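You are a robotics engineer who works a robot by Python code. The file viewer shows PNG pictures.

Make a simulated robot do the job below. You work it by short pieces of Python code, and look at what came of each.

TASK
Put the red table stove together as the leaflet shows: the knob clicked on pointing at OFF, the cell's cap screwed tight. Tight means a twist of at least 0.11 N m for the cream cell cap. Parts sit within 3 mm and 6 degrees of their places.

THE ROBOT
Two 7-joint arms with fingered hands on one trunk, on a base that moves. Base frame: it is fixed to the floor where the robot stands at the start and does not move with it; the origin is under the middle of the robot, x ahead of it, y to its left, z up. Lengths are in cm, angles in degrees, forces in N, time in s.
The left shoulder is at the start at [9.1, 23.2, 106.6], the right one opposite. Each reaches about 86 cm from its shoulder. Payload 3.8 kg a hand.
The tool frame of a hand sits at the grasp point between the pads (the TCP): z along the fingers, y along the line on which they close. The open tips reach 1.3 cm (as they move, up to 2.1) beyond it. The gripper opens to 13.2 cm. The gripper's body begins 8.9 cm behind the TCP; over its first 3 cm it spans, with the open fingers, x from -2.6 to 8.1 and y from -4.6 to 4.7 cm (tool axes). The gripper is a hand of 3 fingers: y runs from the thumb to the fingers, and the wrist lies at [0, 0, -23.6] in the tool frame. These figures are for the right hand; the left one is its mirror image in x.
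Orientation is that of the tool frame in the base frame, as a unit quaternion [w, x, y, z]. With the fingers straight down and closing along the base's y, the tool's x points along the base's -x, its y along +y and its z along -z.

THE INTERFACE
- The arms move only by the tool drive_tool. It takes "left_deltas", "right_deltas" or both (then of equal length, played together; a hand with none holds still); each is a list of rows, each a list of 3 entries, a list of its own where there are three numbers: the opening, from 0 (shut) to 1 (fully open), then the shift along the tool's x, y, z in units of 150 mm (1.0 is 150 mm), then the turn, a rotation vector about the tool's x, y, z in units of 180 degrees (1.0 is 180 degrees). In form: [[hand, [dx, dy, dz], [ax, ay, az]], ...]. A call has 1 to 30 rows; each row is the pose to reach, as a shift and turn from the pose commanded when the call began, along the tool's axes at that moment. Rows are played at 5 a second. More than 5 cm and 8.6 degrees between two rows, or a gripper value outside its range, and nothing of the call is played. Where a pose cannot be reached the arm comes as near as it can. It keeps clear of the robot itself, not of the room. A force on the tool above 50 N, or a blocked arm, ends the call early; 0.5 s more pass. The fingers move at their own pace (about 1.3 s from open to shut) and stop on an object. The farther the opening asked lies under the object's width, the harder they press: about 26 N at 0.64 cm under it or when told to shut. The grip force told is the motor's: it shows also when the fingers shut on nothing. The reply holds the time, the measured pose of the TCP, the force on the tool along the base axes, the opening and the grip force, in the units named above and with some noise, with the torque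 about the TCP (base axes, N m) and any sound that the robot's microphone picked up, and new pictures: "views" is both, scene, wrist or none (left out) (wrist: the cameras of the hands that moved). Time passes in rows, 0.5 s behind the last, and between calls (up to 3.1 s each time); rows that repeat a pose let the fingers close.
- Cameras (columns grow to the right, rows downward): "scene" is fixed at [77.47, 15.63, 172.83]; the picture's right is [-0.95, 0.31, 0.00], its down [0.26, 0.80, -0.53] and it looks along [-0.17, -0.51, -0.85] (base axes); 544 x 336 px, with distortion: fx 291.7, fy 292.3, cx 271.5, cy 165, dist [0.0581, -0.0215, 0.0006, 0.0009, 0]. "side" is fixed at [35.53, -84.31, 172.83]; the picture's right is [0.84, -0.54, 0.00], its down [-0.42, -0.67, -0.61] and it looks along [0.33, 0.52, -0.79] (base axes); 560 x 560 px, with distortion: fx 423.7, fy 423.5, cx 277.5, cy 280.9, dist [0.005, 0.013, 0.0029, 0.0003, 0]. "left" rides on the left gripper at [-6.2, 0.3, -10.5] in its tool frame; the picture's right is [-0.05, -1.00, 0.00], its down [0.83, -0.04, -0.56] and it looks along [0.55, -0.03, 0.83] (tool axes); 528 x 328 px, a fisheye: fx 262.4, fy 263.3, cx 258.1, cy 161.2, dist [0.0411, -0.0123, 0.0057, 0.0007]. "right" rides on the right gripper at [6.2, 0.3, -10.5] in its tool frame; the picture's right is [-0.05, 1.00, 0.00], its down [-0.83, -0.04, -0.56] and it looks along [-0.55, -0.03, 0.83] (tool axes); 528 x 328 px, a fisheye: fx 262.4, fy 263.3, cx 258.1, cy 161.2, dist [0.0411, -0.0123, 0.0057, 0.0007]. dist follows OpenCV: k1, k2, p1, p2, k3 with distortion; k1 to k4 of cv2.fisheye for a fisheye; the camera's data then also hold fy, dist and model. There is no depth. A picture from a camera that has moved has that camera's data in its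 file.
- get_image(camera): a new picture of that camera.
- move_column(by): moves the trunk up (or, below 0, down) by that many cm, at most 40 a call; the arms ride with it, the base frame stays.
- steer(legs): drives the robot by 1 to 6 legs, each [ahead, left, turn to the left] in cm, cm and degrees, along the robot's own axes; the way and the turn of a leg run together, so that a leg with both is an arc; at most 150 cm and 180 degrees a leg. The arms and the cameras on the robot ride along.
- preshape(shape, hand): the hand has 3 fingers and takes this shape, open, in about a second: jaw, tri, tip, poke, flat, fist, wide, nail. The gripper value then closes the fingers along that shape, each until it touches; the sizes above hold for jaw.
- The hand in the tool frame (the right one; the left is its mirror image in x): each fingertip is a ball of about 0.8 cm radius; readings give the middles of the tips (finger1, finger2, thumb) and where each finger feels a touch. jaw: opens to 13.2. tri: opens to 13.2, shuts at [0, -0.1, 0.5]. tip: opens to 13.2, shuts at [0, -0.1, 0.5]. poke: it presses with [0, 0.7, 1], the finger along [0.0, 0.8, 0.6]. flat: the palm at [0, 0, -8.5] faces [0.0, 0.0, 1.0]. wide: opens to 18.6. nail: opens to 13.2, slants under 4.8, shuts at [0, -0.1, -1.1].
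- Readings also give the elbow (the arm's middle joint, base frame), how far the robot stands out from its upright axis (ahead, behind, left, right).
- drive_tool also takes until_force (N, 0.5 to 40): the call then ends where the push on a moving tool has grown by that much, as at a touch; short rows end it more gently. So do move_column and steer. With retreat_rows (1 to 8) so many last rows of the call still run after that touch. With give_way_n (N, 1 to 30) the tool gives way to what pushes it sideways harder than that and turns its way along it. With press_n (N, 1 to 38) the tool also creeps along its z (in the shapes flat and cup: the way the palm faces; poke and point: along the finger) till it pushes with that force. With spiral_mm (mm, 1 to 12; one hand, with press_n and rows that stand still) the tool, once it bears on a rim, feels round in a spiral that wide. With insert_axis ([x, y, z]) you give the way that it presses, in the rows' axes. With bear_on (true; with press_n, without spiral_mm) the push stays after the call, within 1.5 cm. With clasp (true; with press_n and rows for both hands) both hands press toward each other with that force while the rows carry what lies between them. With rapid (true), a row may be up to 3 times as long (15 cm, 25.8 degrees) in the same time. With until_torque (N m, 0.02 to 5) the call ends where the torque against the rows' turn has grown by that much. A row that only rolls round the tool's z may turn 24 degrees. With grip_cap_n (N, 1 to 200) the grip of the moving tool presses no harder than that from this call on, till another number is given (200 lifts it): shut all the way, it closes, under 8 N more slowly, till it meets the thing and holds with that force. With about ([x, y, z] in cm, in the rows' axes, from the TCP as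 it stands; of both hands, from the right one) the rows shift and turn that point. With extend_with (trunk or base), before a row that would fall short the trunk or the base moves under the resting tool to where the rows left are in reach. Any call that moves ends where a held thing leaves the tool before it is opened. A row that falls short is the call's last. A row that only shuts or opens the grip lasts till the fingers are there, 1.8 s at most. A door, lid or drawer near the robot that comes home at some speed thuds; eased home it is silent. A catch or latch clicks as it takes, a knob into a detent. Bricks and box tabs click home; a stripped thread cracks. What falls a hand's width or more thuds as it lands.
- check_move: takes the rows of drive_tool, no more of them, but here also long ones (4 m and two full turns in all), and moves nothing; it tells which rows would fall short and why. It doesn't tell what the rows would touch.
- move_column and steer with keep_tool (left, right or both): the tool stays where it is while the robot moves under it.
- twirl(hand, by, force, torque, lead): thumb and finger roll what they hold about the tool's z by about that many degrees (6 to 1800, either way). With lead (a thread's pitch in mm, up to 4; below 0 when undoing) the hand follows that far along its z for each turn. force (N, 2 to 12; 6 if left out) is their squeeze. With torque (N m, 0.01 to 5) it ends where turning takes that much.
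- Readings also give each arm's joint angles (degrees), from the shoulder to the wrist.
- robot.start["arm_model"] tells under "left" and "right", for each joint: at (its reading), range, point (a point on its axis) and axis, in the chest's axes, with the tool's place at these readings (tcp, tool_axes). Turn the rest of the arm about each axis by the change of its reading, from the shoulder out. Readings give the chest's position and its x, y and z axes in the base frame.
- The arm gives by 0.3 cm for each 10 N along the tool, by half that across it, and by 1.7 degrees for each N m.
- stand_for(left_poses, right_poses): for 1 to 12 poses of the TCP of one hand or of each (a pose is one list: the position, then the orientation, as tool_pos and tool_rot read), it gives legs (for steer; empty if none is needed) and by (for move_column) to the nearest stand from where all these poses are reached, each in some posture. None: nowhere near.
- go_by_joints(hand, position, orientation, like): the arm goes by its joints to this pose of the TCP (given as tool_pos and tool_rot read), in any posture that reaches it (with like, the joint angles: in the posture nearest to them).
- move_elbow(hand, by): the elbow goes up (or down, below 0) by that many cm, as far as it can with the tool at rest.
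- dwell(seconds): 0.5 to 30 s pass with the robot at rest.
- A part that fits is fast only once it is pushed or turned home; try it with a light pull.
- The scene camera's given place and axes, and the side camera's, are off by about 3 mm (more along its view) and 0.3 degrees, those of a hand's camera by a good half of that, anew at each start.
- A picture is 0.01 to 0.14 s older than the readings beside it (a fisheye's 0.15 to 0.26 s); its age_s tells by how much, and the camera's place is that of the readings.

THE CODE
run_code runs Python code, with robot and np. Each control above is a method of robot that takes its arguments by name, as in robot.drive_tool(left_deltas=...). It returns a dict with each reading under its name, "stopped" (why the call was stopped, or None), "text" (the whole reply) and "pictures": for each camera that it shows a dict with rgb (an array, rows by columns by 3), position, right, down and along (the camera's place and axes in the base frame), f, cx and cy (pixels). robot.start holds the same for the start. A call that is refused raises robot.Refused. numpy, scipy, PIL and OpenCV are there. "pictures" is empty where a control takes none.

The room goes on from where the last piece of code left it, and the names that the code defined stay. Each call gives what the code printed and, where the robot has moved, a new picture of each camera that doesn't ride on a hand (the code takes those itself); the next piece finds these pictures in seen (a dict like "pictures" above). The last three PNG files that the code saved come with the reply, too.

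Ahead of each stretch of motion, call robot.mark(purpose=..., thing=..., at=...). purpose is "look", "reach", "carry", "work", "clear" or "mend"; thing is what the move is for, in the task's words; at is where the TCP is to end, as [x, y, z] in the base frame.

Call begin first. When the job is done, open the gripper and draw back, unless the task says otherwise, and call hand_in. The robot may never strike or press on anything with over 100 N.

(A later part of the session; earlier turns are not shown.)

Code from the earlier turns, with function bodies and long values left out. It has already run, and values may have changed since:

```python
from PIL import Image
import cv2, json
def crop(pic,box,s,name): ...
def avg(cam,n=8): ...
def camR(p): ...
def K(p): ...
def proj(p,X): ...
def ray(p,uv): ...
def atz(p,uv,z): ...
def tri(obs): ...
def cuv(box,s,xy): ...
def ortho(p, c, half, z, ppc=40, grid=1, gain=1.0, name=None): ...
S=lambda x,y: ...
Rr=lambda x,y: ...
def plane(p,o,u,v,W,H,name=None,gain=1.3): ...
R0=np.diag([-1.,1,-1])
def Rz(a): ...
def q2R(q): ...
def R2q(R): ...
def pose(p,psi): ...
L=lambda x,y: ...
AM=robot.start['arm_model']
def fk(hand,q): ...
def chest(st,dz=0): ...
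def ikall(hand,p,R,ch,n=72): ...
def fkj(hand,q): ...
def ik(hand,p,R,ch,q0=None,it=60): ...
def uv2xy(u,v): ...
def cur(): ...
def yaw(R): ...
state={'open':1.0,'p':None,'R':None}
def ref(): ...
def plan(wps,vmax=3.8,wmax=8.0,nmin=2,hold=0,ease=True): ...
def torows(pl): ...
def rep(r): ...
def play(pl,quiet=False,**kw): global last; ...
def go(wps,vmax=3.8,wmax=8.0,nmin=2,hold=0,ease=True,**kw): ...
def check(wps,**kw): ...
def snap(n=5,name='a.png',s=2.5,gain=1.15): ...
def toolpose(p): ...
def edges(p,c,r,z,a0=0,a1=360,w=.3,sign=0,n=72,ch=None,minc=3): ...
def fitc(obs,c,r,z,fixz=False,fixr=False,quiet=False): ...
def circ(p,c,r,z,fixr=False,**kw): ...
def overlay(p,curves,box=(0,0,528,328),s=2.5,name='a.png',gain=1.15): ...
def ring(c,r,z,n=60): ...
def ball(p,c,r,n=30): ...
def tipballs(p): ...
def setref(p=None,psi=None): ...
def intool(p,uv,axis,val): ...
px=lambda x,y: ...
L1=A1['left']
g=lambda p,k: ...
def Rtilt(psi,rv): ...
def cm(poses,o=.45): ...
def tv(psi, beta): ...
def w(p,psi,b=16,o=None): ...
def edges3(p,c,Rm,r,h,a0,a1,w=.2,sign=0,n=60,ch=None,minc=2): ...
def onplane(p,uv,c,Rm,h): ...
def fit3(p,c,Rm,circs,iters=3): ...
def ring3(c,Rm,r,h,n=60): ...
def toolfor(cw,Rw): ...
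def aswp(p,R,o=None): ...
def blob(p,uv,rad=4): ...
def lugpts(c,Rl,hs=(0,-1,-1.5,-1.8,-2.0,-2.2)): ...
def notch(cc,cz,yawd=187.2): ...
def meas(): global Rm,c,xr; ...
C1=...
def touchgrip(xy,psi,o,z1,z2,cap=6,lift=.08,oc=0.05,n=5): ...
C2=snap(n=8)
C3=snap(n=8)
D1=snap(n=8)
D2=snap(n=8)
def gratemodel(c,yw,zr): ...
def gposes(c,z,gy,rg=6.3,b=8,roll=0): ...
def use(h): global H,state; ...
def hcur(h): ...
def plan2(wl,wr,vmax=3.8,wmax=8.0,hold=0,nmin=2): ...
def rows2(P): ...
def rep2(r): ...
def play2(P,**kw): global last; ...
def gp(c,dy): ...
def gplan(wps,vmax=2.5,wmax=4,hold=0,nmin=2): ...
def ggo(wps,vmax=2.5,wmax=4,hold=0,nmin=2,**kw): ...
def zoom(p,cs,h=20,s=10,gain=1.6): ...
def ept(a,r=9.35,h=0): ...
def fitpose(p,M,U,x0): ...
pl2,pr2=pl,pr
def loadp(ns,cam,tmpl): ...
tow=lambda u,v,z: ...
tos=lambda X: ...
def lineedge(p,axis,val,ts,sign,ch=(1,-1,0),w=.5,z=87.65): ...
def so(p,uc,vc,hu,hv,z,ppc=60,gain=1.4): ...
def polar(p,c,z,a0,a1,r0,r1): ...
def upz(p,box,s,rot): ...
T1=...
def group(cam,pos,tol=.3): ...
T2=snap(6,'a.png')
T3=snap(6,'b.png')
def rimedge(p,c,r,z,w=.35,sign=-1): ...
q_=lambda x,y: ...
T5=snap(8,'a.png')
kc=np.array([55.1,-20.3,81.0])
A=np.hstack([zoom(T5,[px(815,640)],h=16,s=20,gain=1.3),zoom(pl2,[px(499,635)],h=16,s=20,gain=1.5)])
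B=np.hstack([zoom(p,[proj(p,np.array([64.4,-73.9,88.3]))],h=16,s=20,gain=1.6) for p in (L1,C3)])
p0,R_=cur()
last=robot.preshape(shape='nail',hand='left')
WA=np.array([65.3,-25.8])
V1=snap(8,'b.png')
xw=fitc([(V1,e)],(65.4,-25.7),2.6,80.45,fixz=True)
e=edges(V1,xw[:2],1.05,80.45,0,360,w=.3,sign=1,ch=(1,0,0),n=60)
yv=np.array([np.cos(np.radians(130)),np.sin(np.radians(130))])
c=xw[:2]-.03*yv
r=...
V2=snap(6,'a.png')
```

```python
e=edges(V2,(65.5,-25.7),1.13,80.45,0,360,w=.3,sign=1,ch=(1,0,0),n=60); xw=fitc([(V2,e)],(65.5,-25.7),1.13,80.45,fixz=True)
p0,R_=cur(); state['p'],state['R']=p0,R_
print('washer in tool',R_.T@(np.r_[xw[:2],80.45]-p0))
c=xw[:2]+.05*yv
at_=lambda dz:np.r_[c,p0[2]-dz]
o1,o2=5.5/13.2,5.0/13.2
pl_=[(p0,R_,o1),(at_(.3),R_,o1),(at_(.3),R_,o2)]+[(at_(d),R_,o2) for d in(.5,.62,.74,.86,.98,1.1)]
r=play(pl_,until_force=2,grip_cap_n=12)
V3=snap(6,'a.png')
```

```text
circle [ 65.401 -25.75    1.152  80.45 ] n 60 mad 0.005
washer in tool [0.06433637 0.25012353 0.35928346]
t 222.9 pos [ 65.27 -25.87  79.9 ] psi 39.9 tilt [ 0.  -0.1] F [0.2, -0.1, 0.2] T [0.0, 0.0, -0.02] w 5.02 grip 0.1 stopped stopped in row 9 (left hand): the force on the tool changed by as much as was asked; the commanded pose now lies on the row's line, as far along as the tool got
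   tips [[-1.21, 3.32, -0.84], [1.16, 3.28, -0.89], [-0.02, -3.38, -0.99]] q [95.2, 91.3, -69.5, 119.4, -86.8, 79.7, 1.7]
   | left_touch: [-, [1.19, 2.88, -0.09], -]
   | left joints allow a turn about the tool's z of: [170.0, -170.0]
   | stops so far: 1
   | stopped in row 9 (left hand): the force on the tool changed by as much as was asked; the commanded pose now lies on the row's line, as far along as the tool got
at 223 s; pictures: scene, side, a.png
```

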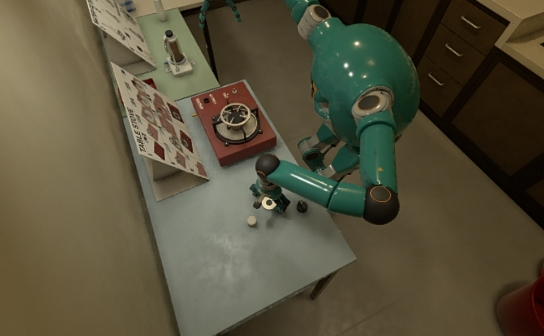

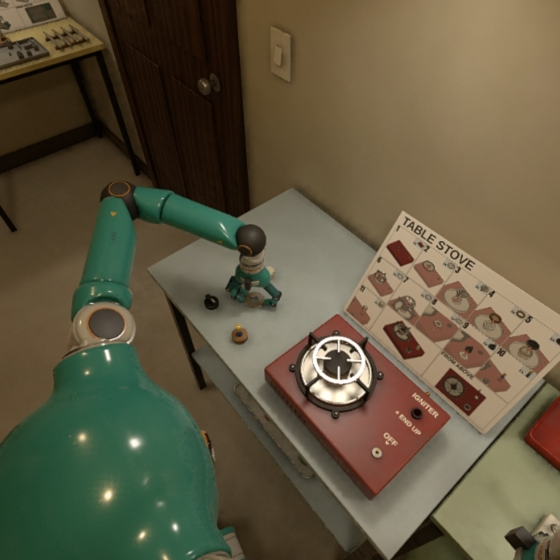

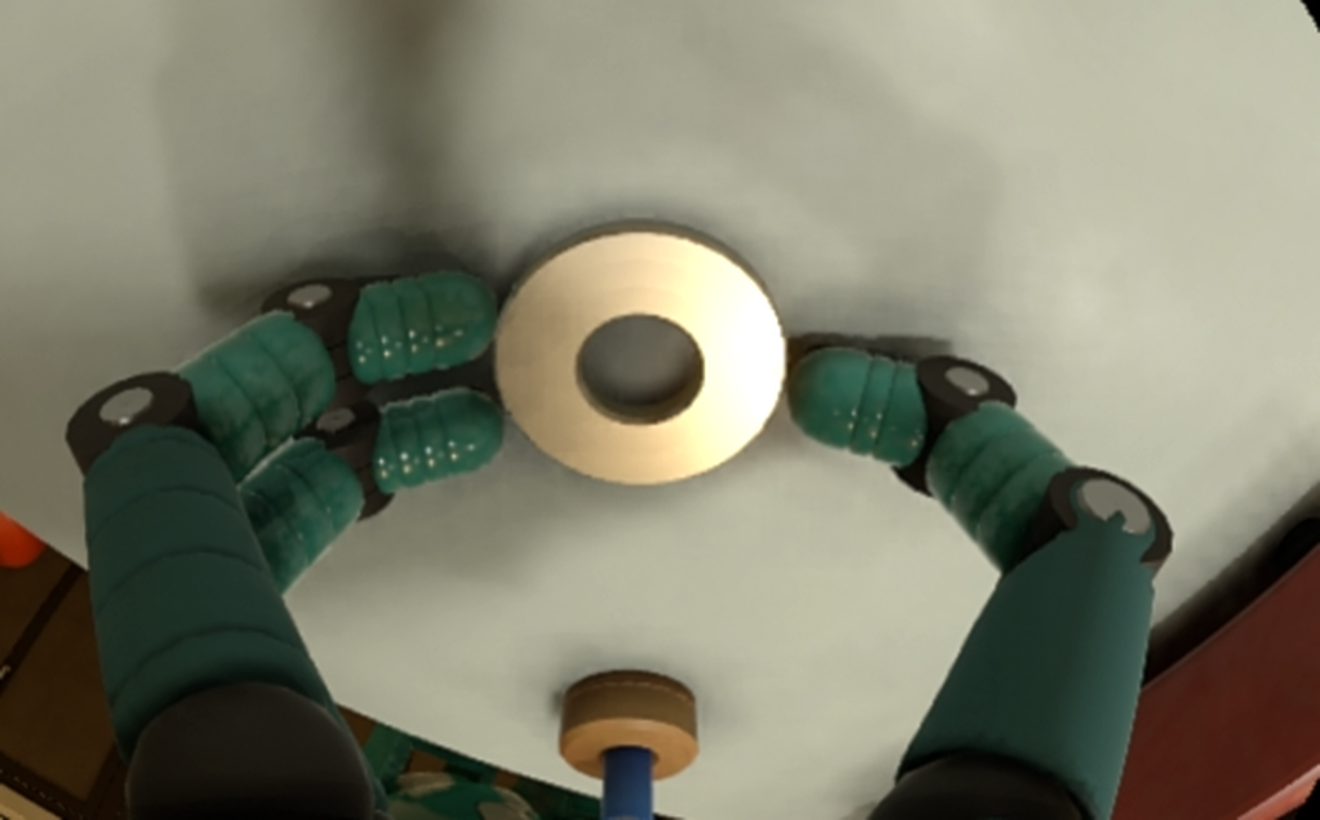

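```python
p0,R_=cur(); state['p'],state['R']=p0,R_
r=play([(p0,R_,state['open'])]*2+[(p0,R_,0.0)]*4,grip_cap_n=5,press_n=3)
V4=snap(6,'a.png')
p0,R_=cur(); state['p'],state['R']=p0,R_
robot.mark(purpose='carry',thing='bezel washer',at=[64.4,-73.9,87.7])
r=play([(p0+[0,0,dz],R_,0.0) for dz in(.3,.9,1.6,1.6,1.6)])
V5=snap(6,'b.png')
```

```text
t 224.6 pos [ 65.23 -25.72  79.61] psi 39.9 tilt [-0.1 -0.1] F [-0.1, 0.4, 3.1] T [0.03, -0.01, -0.03] w 4.26 grip 5.1 stopped None
   tips [[-1.17, 2.96, -1.11], [1.2, 2.88, -1.09], [0.01, -3.21, -1.26]] q [95.0, 91.2, -69.6, 119.4, -87.1, 79.4, 1.7]
   | left_mean force: [0.04, -0.12, 1.9]
   | left_touch: [[-0.85, 2.39, -0.83], [0.94, 2.36, -0.88], [0.01, -2.58, -0.78]]
   | left joints allow a turn about the tool's z of: [170.0, -170.0]
   | stops so far: 1
t 225.6 pos [ 65.22 -25.76  81.26] psi 39.9 tilt [-0.1 -0.1] F [-0.5, 0.3, -0.3] T [-0.01, 0.0, -0.03] w 4.07 grip 4.9 stopped None
   tips [[-1.2, 2.9, -0.98], [1.2, 2.85, -1.05], [0.01, -3.21, -1.26]] q [96.2, 91.9, -68.4, 119.4, -85.4, 81.3, 1.4]
   | left_mean force: [-0.09, 0.15, -0.26]
   | left_touch: [[-0.69, 2.47, -0.16], [0.73, 2.44, -0.31], [0.09, -2.59, -0.33]]
   | left joints allow a turn about the tool's z of: [170.0, -170.0]
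   | stops so far: 1
at 226 s; pictures: scene, side, a.png, b.png
```

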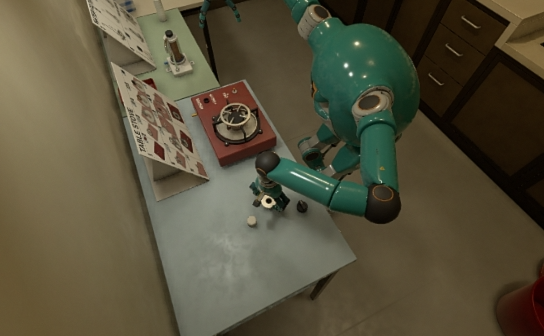

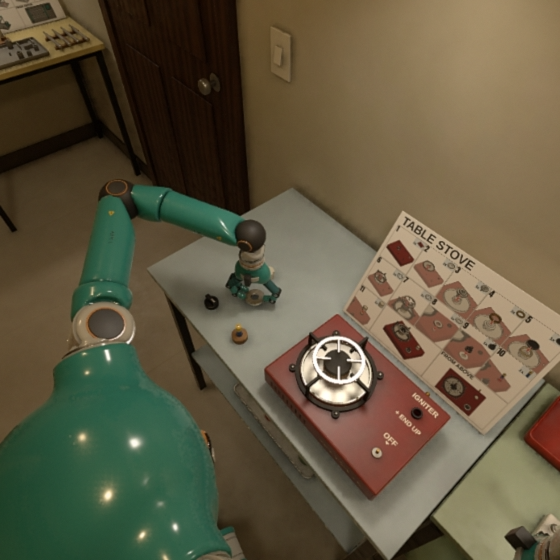

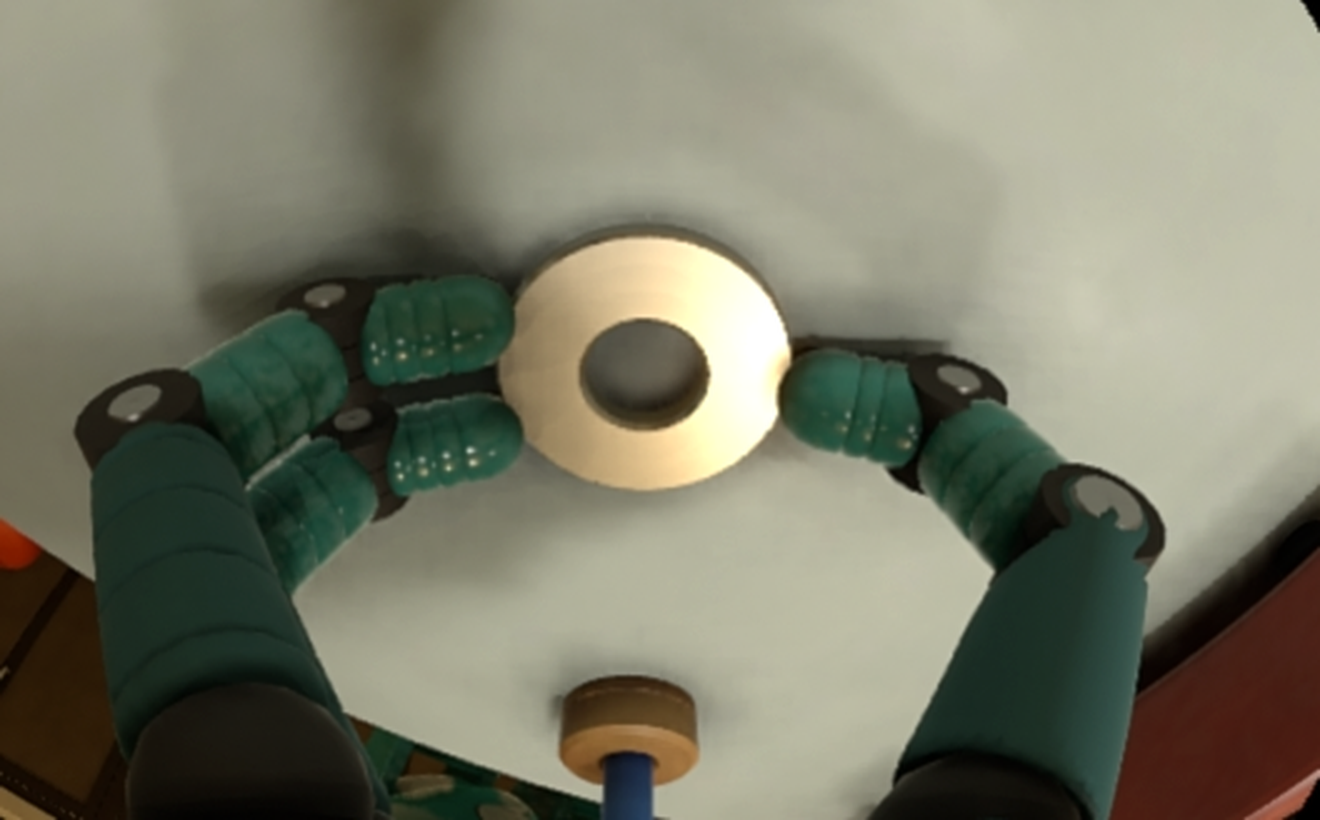

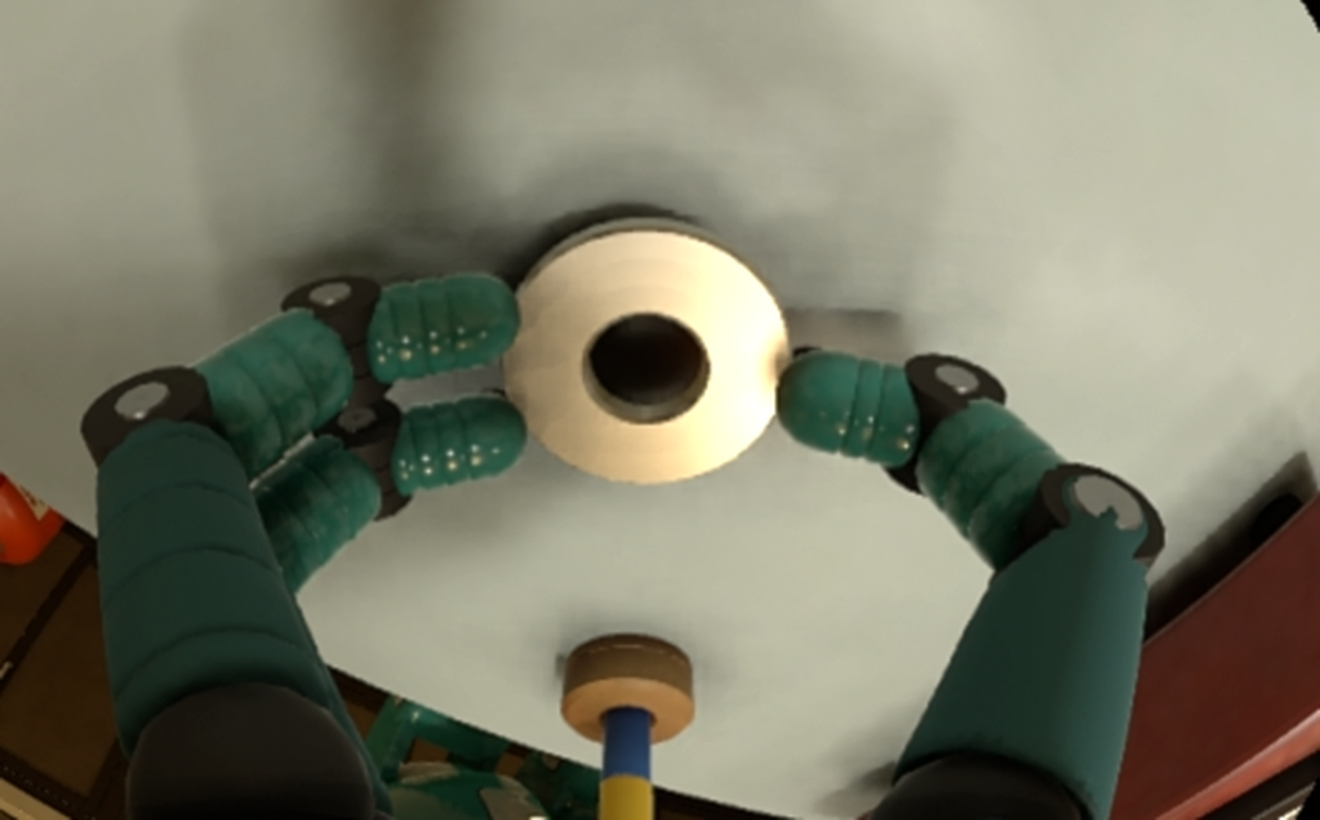

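```python
SPT,res=tri([(T5,(327.8,263.5)),(pl2,(198.7,261)),(L1,(394.8,81)),(C3,(450,190.6))]); print(SPT,res)
ob=[(T5,(325.8,254)),(pl2,(199.5,252)),(L1,(390.3,78)),(C3,(443.6,182))]
print([atz(p,u,87.95).round(2) for p,u in ob])
SP=np.mean([atz(p,u,87.95) for p,u in ob],0)[:2]; print(SP)
cd=np.array([np.cos(np.radians(40)),np.sin(np.radians(40))])
h_=SP+1.5*cd
r=go([((65.2,-28,89),40,None),((65.2,-40,97.3),40,None),((65.3,-62,97.5),40,None),((h_[0],h_[1]+.6,94),40,None),((h_[0],h_[1],90.5),40,None)],vmax=3.0,hold=2)
V6=snap(8,'a.png'); crop(np.clip(V6['rgb']*1.2,0,255).astype(np.uint8),(190,80,330,210),8,'b.png')
```

```text
[ 64.45523027 -74.54380563  88.88095185] [array([1.4, 1. ]), array([ 1. , -1.1]), array([-0.7,  1.6]), array([ 0.2, -0. ])]
[array([ 64.55, -73.83,  87.95]), array([ 64.28, -74.09,  87.95]), array([ 64.75, -74.37,  87.95]), array([ 64.65, -74.18,  87.95])]
[ 64.55976204 -74.11813538]
t 230.8 pos [ 65.73 -73.31  90.55] psi 40.1 tilt [0.1 0.4] F [-0.8, 0.0, -0.1] T [0.03, -0.01, 0.0] w 4.06 grip 5.5 stopped None
   tips [[-1.14, 2.84, -1.0], [1.22, 2.76, -1.14], [-0.1, -3.17, -1.12]] q [131.1, 13.8, -73.0, 68.3, -81.2, 94.9, 33.5]
   | left_mean force: [0.22, 0.28, -0.08]
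   | left_touch: [[-0.65, 2.41, -0.32], [0.73, 2.38, -0.32], [0.06, -2.52, -0.23]]
   | left joints allow a turn about the tool's z of: [200.0, -140.0]
   | stops so far: 1
at 231 s; pictures: scene, side, a.png, b.png
```

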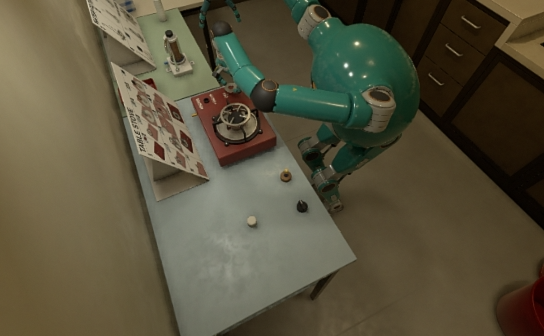

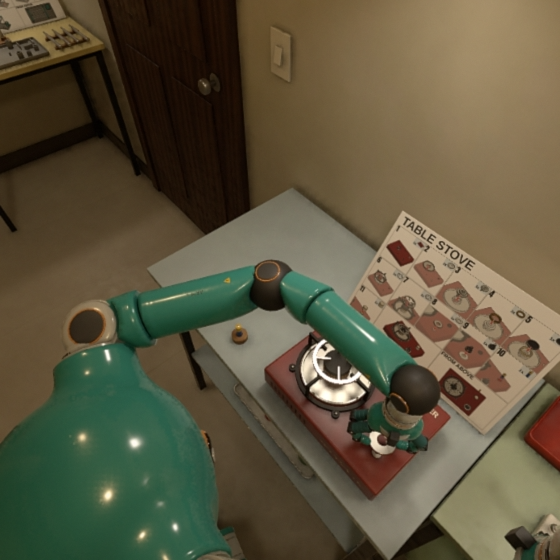

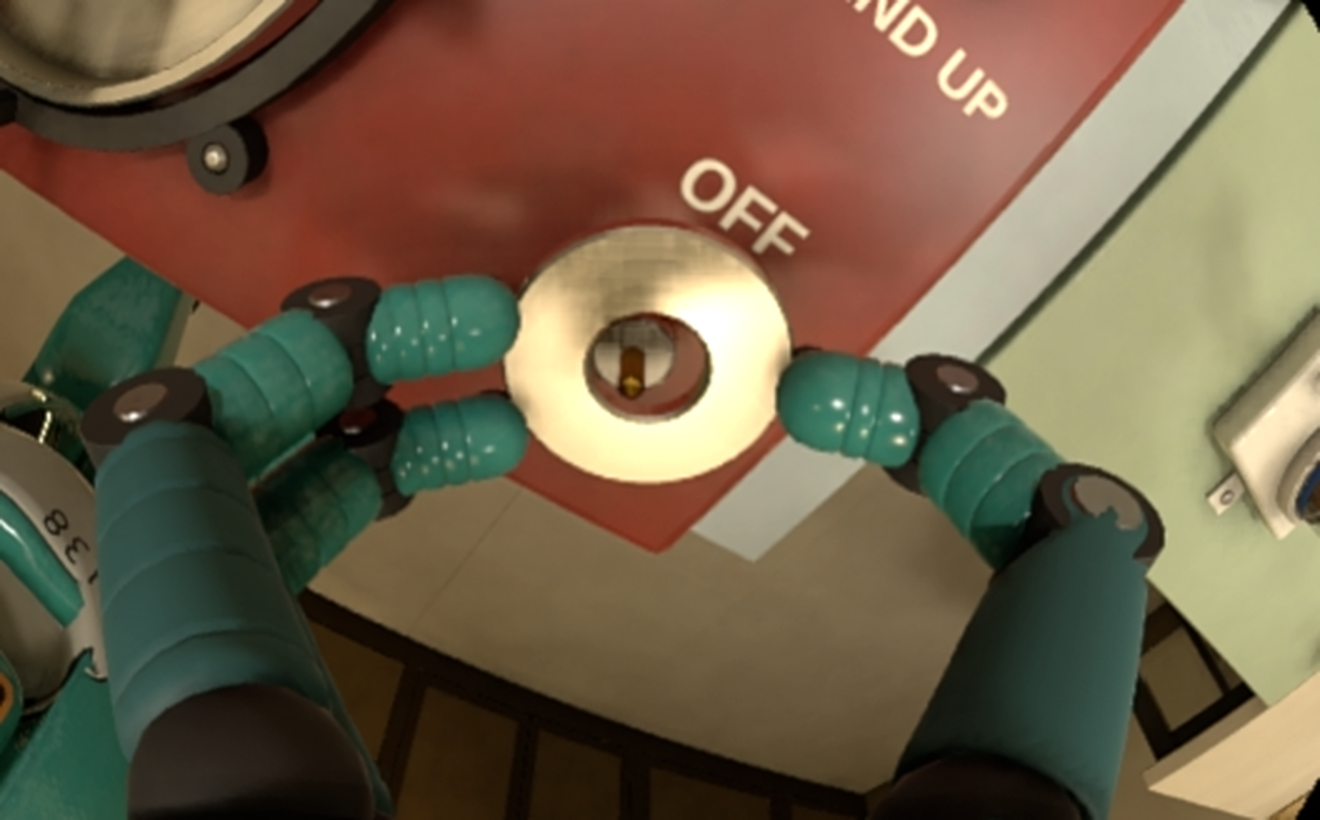

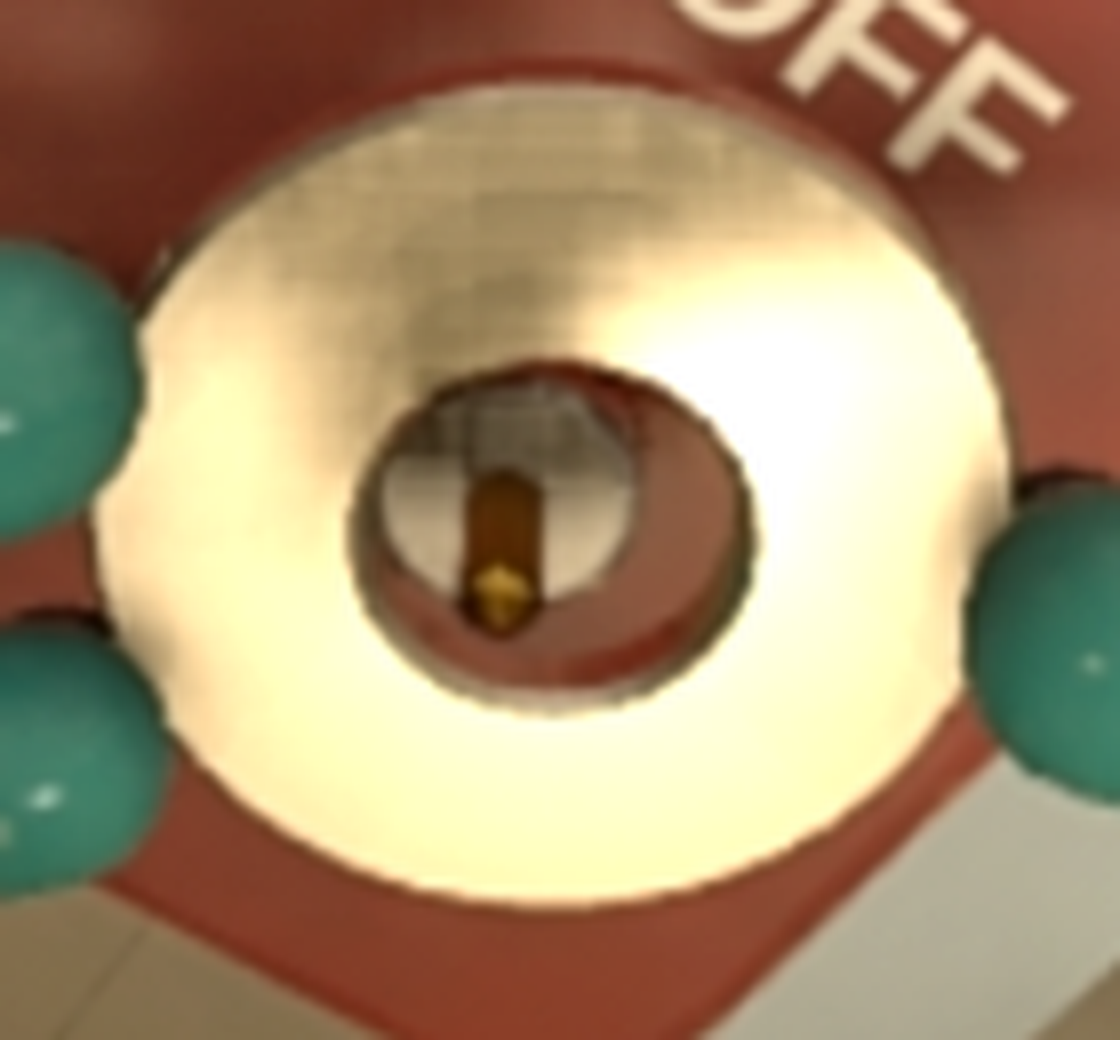

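```python
p0,R_=cur(); state['p'],state['R']=p0,R_
def washerfit(p,c,z):
    cc,Rm=fit3(p,np.r_[c,z],np.eye(3),[dict(r=1.13,h=0,a0=0,a1=354,w=.2,sign=1,n=60,ch=(0,1,0)),dict(r=2.6,h=0,a0=165,a1=275,w=.25,sign=-1,n=40,ch=(0,1,0)),dict(r=2.6,h=0,a0=-25,a1=0,w=.25,sign=-1,n=10,ch=(0,1,0))]); return cc,Rm
cw,Rw=washerfit(V6,p0[:2],p0[2]+.55)
q_=lambda x,y:cuv((190,80),8,(x,y))
bp=np.array([q_(382,492),q_(637,490),q_(410,563),q_(606,568),q_(450,594),q_(560,598),q_(610,420)])
xb=fitc([(V6,bp)],SP,.95,87.95,fixz=True)
print('spindle top',[atz(V6,q_(500,603),z).round(2) for z in(89.0,89.3,89.6)])
print('offset',xb[:2]-cw[:2],'washer in tool',R_.T@(cw-p0))
d=xb[:2]-cw[:2]; t=p0+np.r_[d,0]
zt=p0[2]-(cw[2]-.48-88.3)
r=go([(np.r_[t[:2],p0[2]-.6],40,None),(np.r_[t[:2],zt],40,None)],vmax=.7,hold=2,until_force=2.5)
V7=snap(8,'a.png'); crop(np.clip(V7['rgb']*1.2,0,255).astype(np.uint8),(190,80,330,210),8,'b.png')
```

```text
fit [ 65.83 -73.13  91.  ] normal [0.006 0.002 1.   ] n [60, 40, 10] mad 0.012
circle [ 64.582 -73.865   0.925  87.95 ] n 7 mad 0.007
spindle top [array([ 64.38, -73.99,  89.  ]), array([ 64.53, -73.87,  89.3 ]), array([ 64.68, -73.75,  89.6 ])]
offset [-1.25127325 -0.73517794] washer in tool [-0.19320332  0.07344295 -0.44587787]
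t 232.9 pos [ 64.57 -73.85  88.22] psi 40.0 tilt [ 0.1 -0.1] F [-0.2, 0.5, -0.8] T [-0.02, -0.02, 0.0] w 4.06 grip 5.3 stopped None
   tips [[-1.14, 2.84, -1.0], [1.22, 2.76, -1.14], [-0.1, -3.17, -1.12]] q [129.5, 13.0, -74.3, 71.3, -82.8, 92.5, 36.5]
   | left_mean force: [-0.09, 0.21, -0.43]
   | left_touch: [[-0.76, 2.36, -0.32], [0.69, 2.4, -0.27], [0.09, -2.61, -0.36]]
   | left joints allow a turn about the tool's z of: [200.0, -140.0]
   | stops so far: 1
at 233 s; pictures: scene, side, a.png, b.png
```

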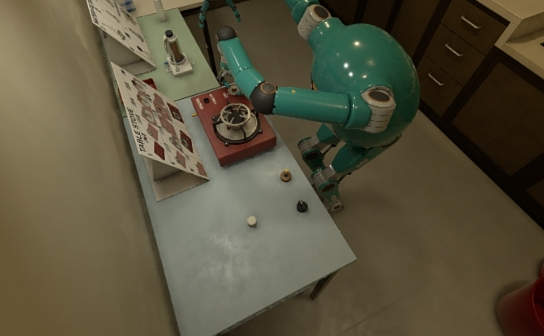

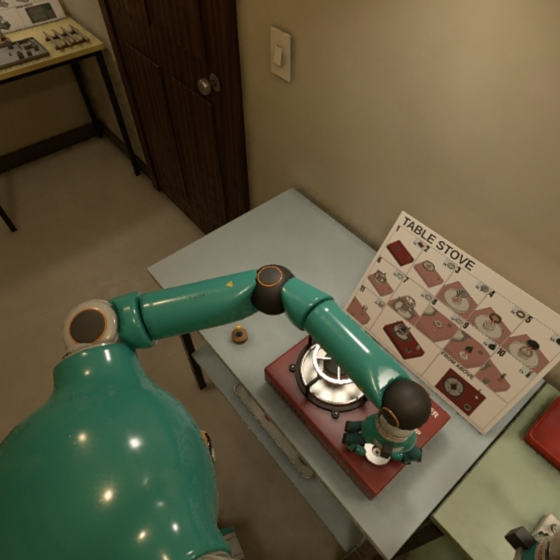

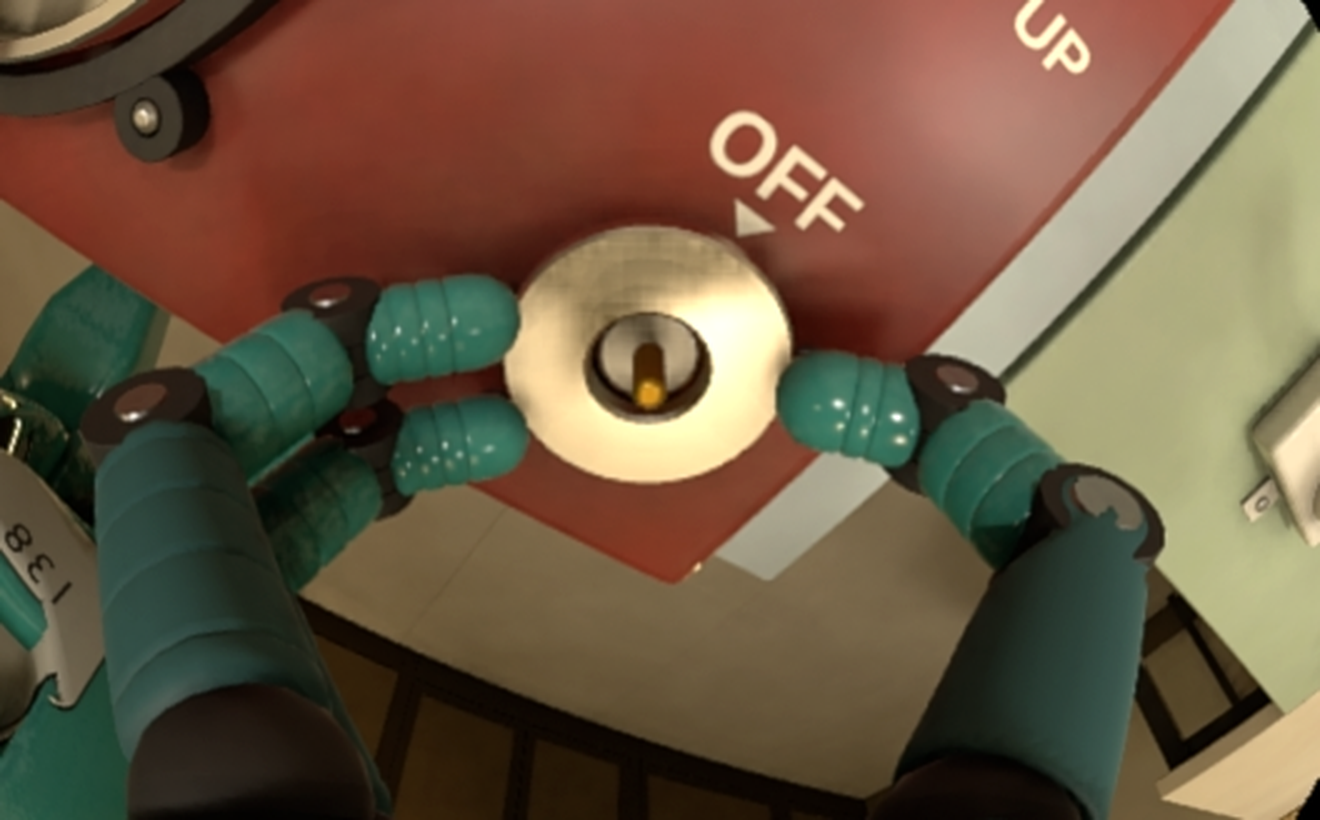

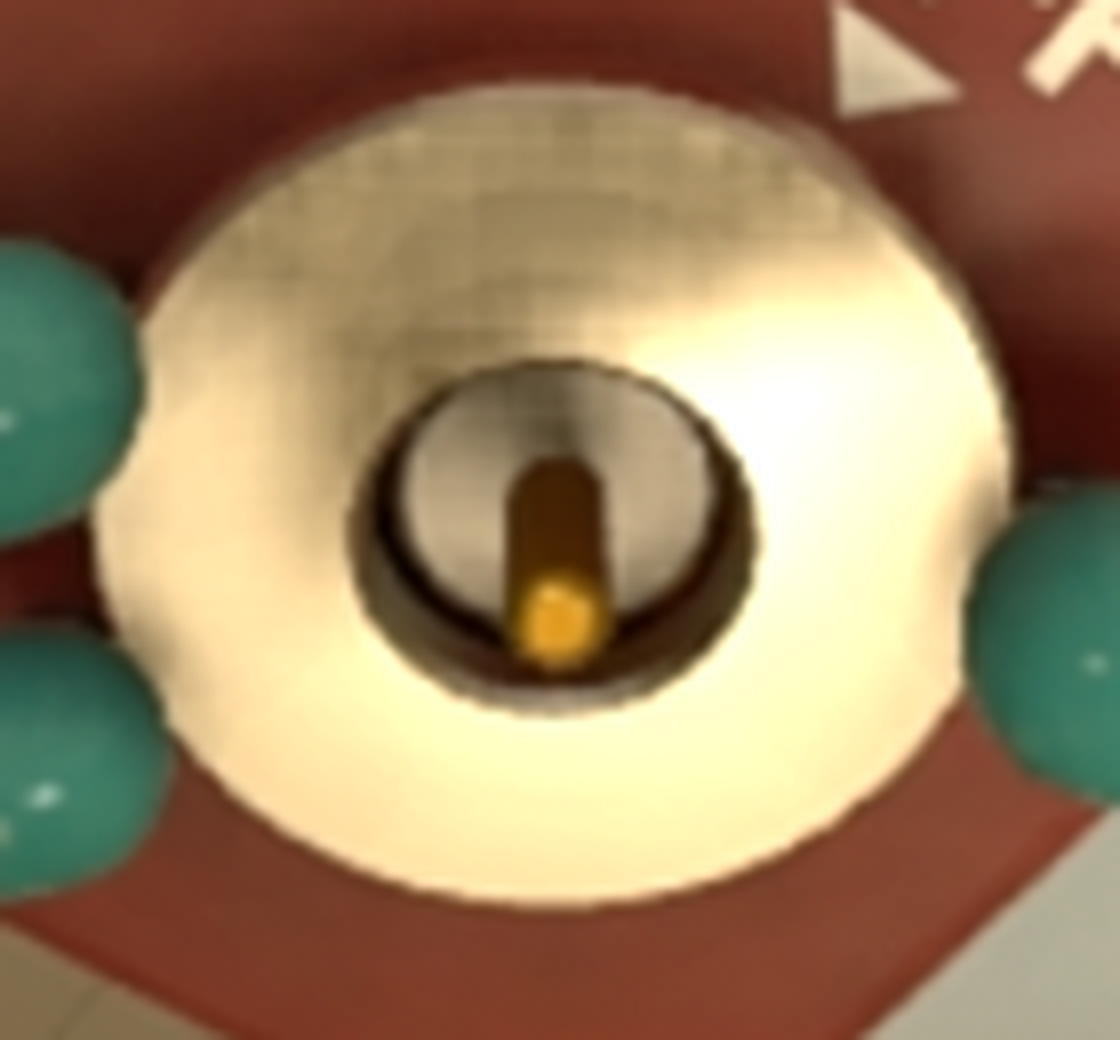

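```python
p0,R_=ref()
r=play([(p0+[.01,-.01,-dz],R_,0.0) for dz in(.2,.38,.52,.64,.76,.88,1.0)],until_force=2)
V8=snap(8,'a.png'); crop(np.clip(V8['rgb']*1.2,0,255).astype(np.uint8),(190,80,330,210),8,'b.png')
# knob geometry from stored views
for z in(82.6,82.9,83.2):
    print(z,[atz(p,u,z).round(2) for p,u in((T1,(149.5,237.5)),(C1,(421,67.5)),(C2,(455.5,89.7)))])
```

```text
t 234.3 pos [ 64.48 -73.9   87.62] psi 40.0 tilt [ 0.1 -0.1] F [0.3, -0.2, -0.3] T [0.02, -0.03, 0.01] w 4.48 grip 5.3 stopped stopped in row 4 (left hand): the force on the tool changed by as much as was asked; the commanded pose now lies on the row's line, as far along as the tool got
   tips [[-1.24, 2.81, -1.12], [1.22, 2.76, -1.14], [-0.1, -3.17, -1.12]] q [129.1, 12.8, -74.6, 71.3, -83.1, 92.1, 36.7]
   | left_touch: [[-0.66, 2.38, -0.23], [0.76, 2.36, -0.31], [0.08, -2.55, -0.3]]
   | left joints allow a turn about the tool's z of: [200.0, -140.0]
   | stops so far: 1
   | stopped in row 4 (left hand): the force on the tool changed by as much as was asked; the commanded pose now lies on the row's line, as far along as the tool got
82.6 [array([ 54.75, -18.63,  82.6 ]), array([ 54.88, -19.12,  82.6 ]), array([ 54.91, -19.16,  82.6 ])]
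82.9 [array([ 54.98, -18.26,  82.9 ]), array([ 54.96, -18.92,  82.9 ]), array([ 55.02, -18.9 ,  82.9 ])]
83.2 [array([ 55.2, -17.9,  83.2]), array([ 55.05, -18.73,  83.2 ]), array([ 55.14, -18.63,  83.2 ])]
at 234 s; pictures: scene, side, a.png, b.png
```

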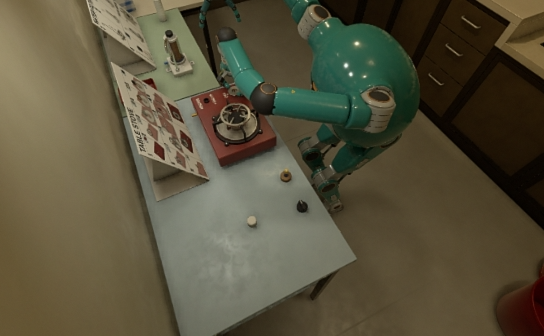

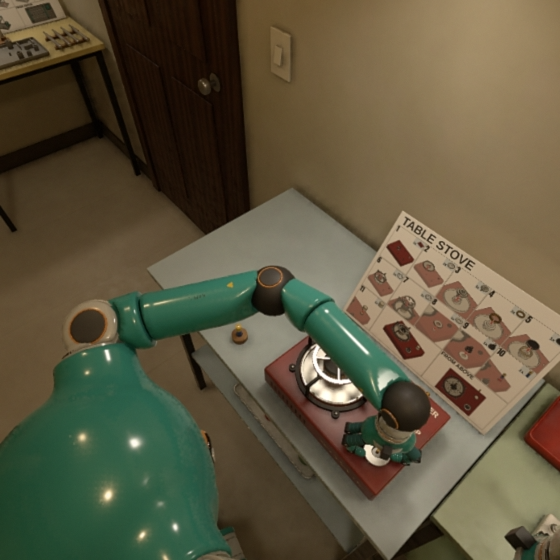

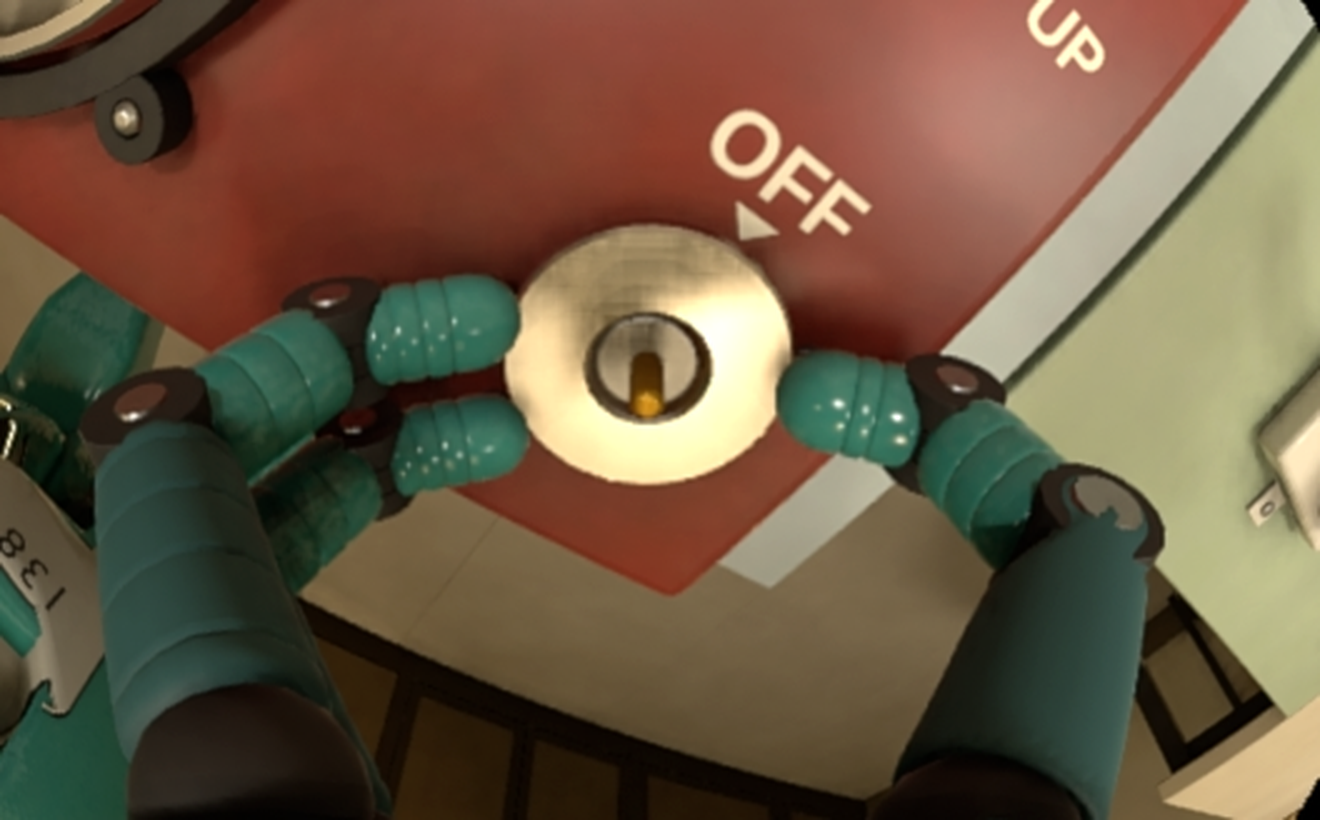

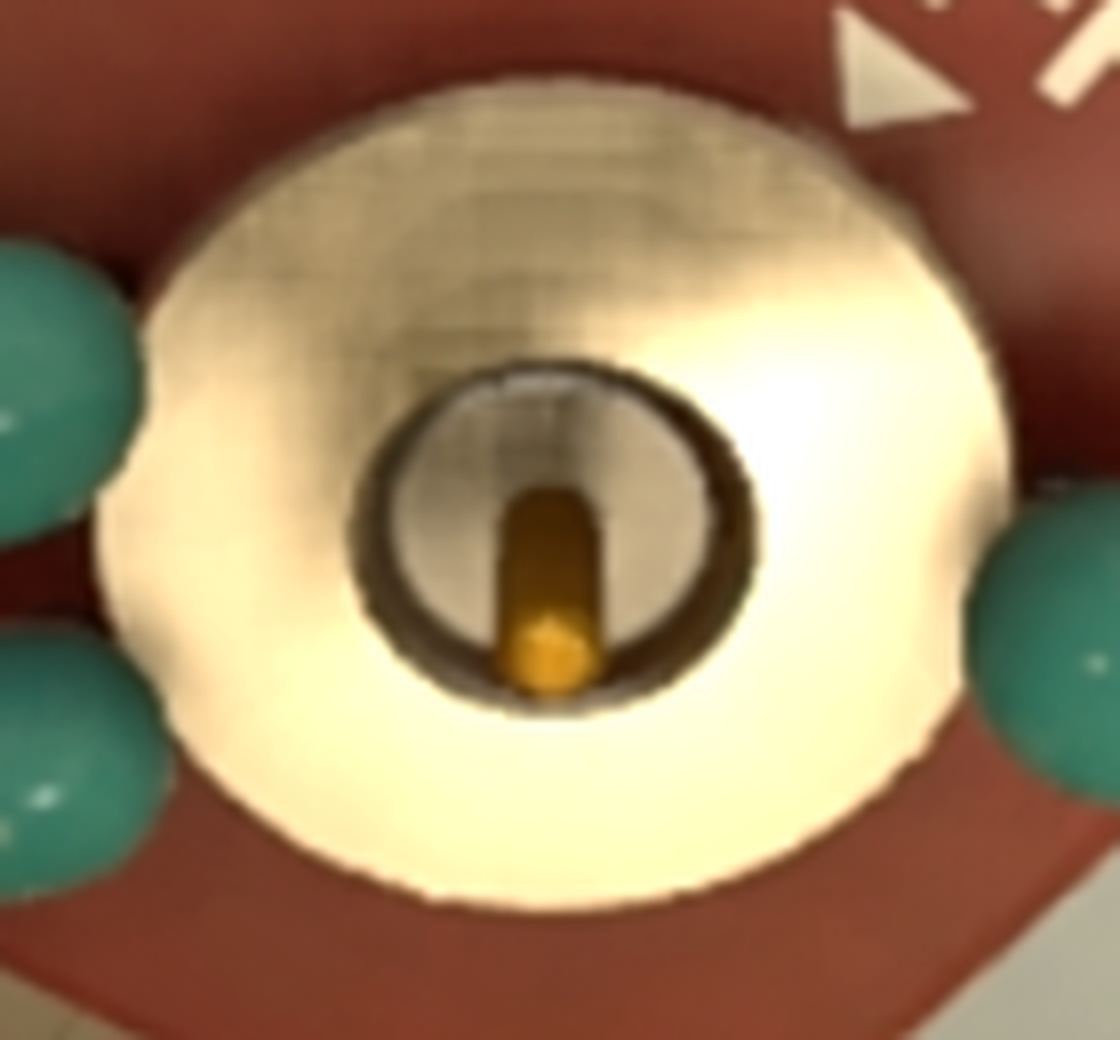

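```python
p0,R_=cur(); state['p'],state['R']=p0,R_
robot.mark(purpose='clear',thing='bezel washer',at=[float(v) for v in p0+[0,0,5]])
r=play([(p0,R_,4.85/13.2)]+[(p0+[0,0,dz],R_,4.85/13.2) for dz in(.5,1.6,3.2,4.5,5.0)],grip_cap_n=12)
last=robot.preshape(shape='jaw',hand='left'); state['open']=1.0; rep(last)
V9=snap(8,'a.png')
ch=(np.array(last['chest position']),np.array(last['chest axes']).T)
print(AM['left']['range'])
q0=np.array(last['left_joint angles'])
for nm,p,ps in(('knob',(55,-20.6,82.6),87),('knob',(55,-20.6,82.6),-93),('sp',(64.5,-73.9,91),187.3),('sp',(64.5,-73.9,91),7.3),('cell',(56.4,-33.5,84.5),40),('cell',(56.4,-33.5,84.5),-20),('well',(76.4,-72.5,92),40),('well',(76.4,-72.5,90),150),('well',(76.4,-72.5,90),-150)):
    q=q0.copy(); q[6]=np.clip(36+(ps-40)*.9-(40 if p[1]>-50 else 0),-165,165)
    q,n,el,mg=ik('left',p,Rz(ps)@R0,ch,q); print(nm,ps,q.round(0),round(n,2),el.round(0),round(mg,1))
a=ortho(C1,(55,-20.6),3.5,82.6,ppc=90,grid=1,gain=2.5); b=ortho(C1,(55,-20.6),3.5,81.25,ppc=90,grid=1,gain=2.5)
Image.fromarray(np.hstack([a,b])).save('b.png')
```

```text
t 236.0 pos [ 64.57 -74.09  92.82] psi 40.0 tilt [0. 0.] F [0.1, 0.0, 0.0] T [0.0, 0.0, 0.01] w 4.91 grip 0.0 stopped None
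   tips [[-1.19, 3.17, -1.07], [1.12, 3.15, -1.12], [0.08, -3.29, -1.13]] q [133.6, 13.1, -71.6, 68.3, -79.9, 96.4, 35.2]
   | left joints allow a turn about the tool's z of: [200.0, -140.0]
   | stops so far: 1
t 236.9 pos [ 64.56 -74.11  92.79] psi 40.0 tilt [0. 0.] F [-0.6, -0.9, 0.2] T [-0.01, -0.03, 0.0] w 12.79 grip 0.2 stopped None
   tips [[-1.26, 7.23, 0.6], [1.18, 7.25, 0.59], [-0.06, -7.27, 0.51]] q [133.6, 13.1, -71.7, 68.3, -80.0, 96.3, 35.2]
   | stops so far: 1
[[-66.0, 170.0], [-23.0, 147.0], [-147.0, 147.0], [2.0, 144.0], [-164.0, 164.0], [-115.0, 115.0], [-172.0, 172.0]]
knob 87 [ 98. 115. -76. 137. -82.  73.  43.] 0.0 [ 33.  -2. 114.] 7.2
knob -93 [  97.  115.  -75.  137.  -82.   73. -138.] 0.0 [ 33.  -2. 114.] 7.2
sp 187.3 [ 161.   10. -118.   70.  -32.   67.  165.] 0.0 [ 52. -48. 124.] 7.3
sp 7.3 [139.  15. -84.  70. -70.  87.   1.] 0.0 [ 58. -45. 115.] 28.2
cell 40 [111.  91. -76. 140. -81.  82.  25.] 0.0 [ 46.  -6. 112.] 4.2
cell -20 [111.  91. -75. 140. -81.  82. -35.] 0.0 [ 46.  -6. 112.] 4.2
well 40 [138.   2. -86.  25. -71.  95.   2.] 0.0 [ 56. -51. 112.] 20.3
well 150 [136.   3. -86.  28. -72.  92. 114.] 0.0 [ 57. -50. 111.] 22.5
well -150 [ 133.    3.  -74.   29.  -85.   96. -172.] 6.87 [ 57. -50. 110.] 0.0
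at 237 s; pictures: scene, side, a.png, b.png
```

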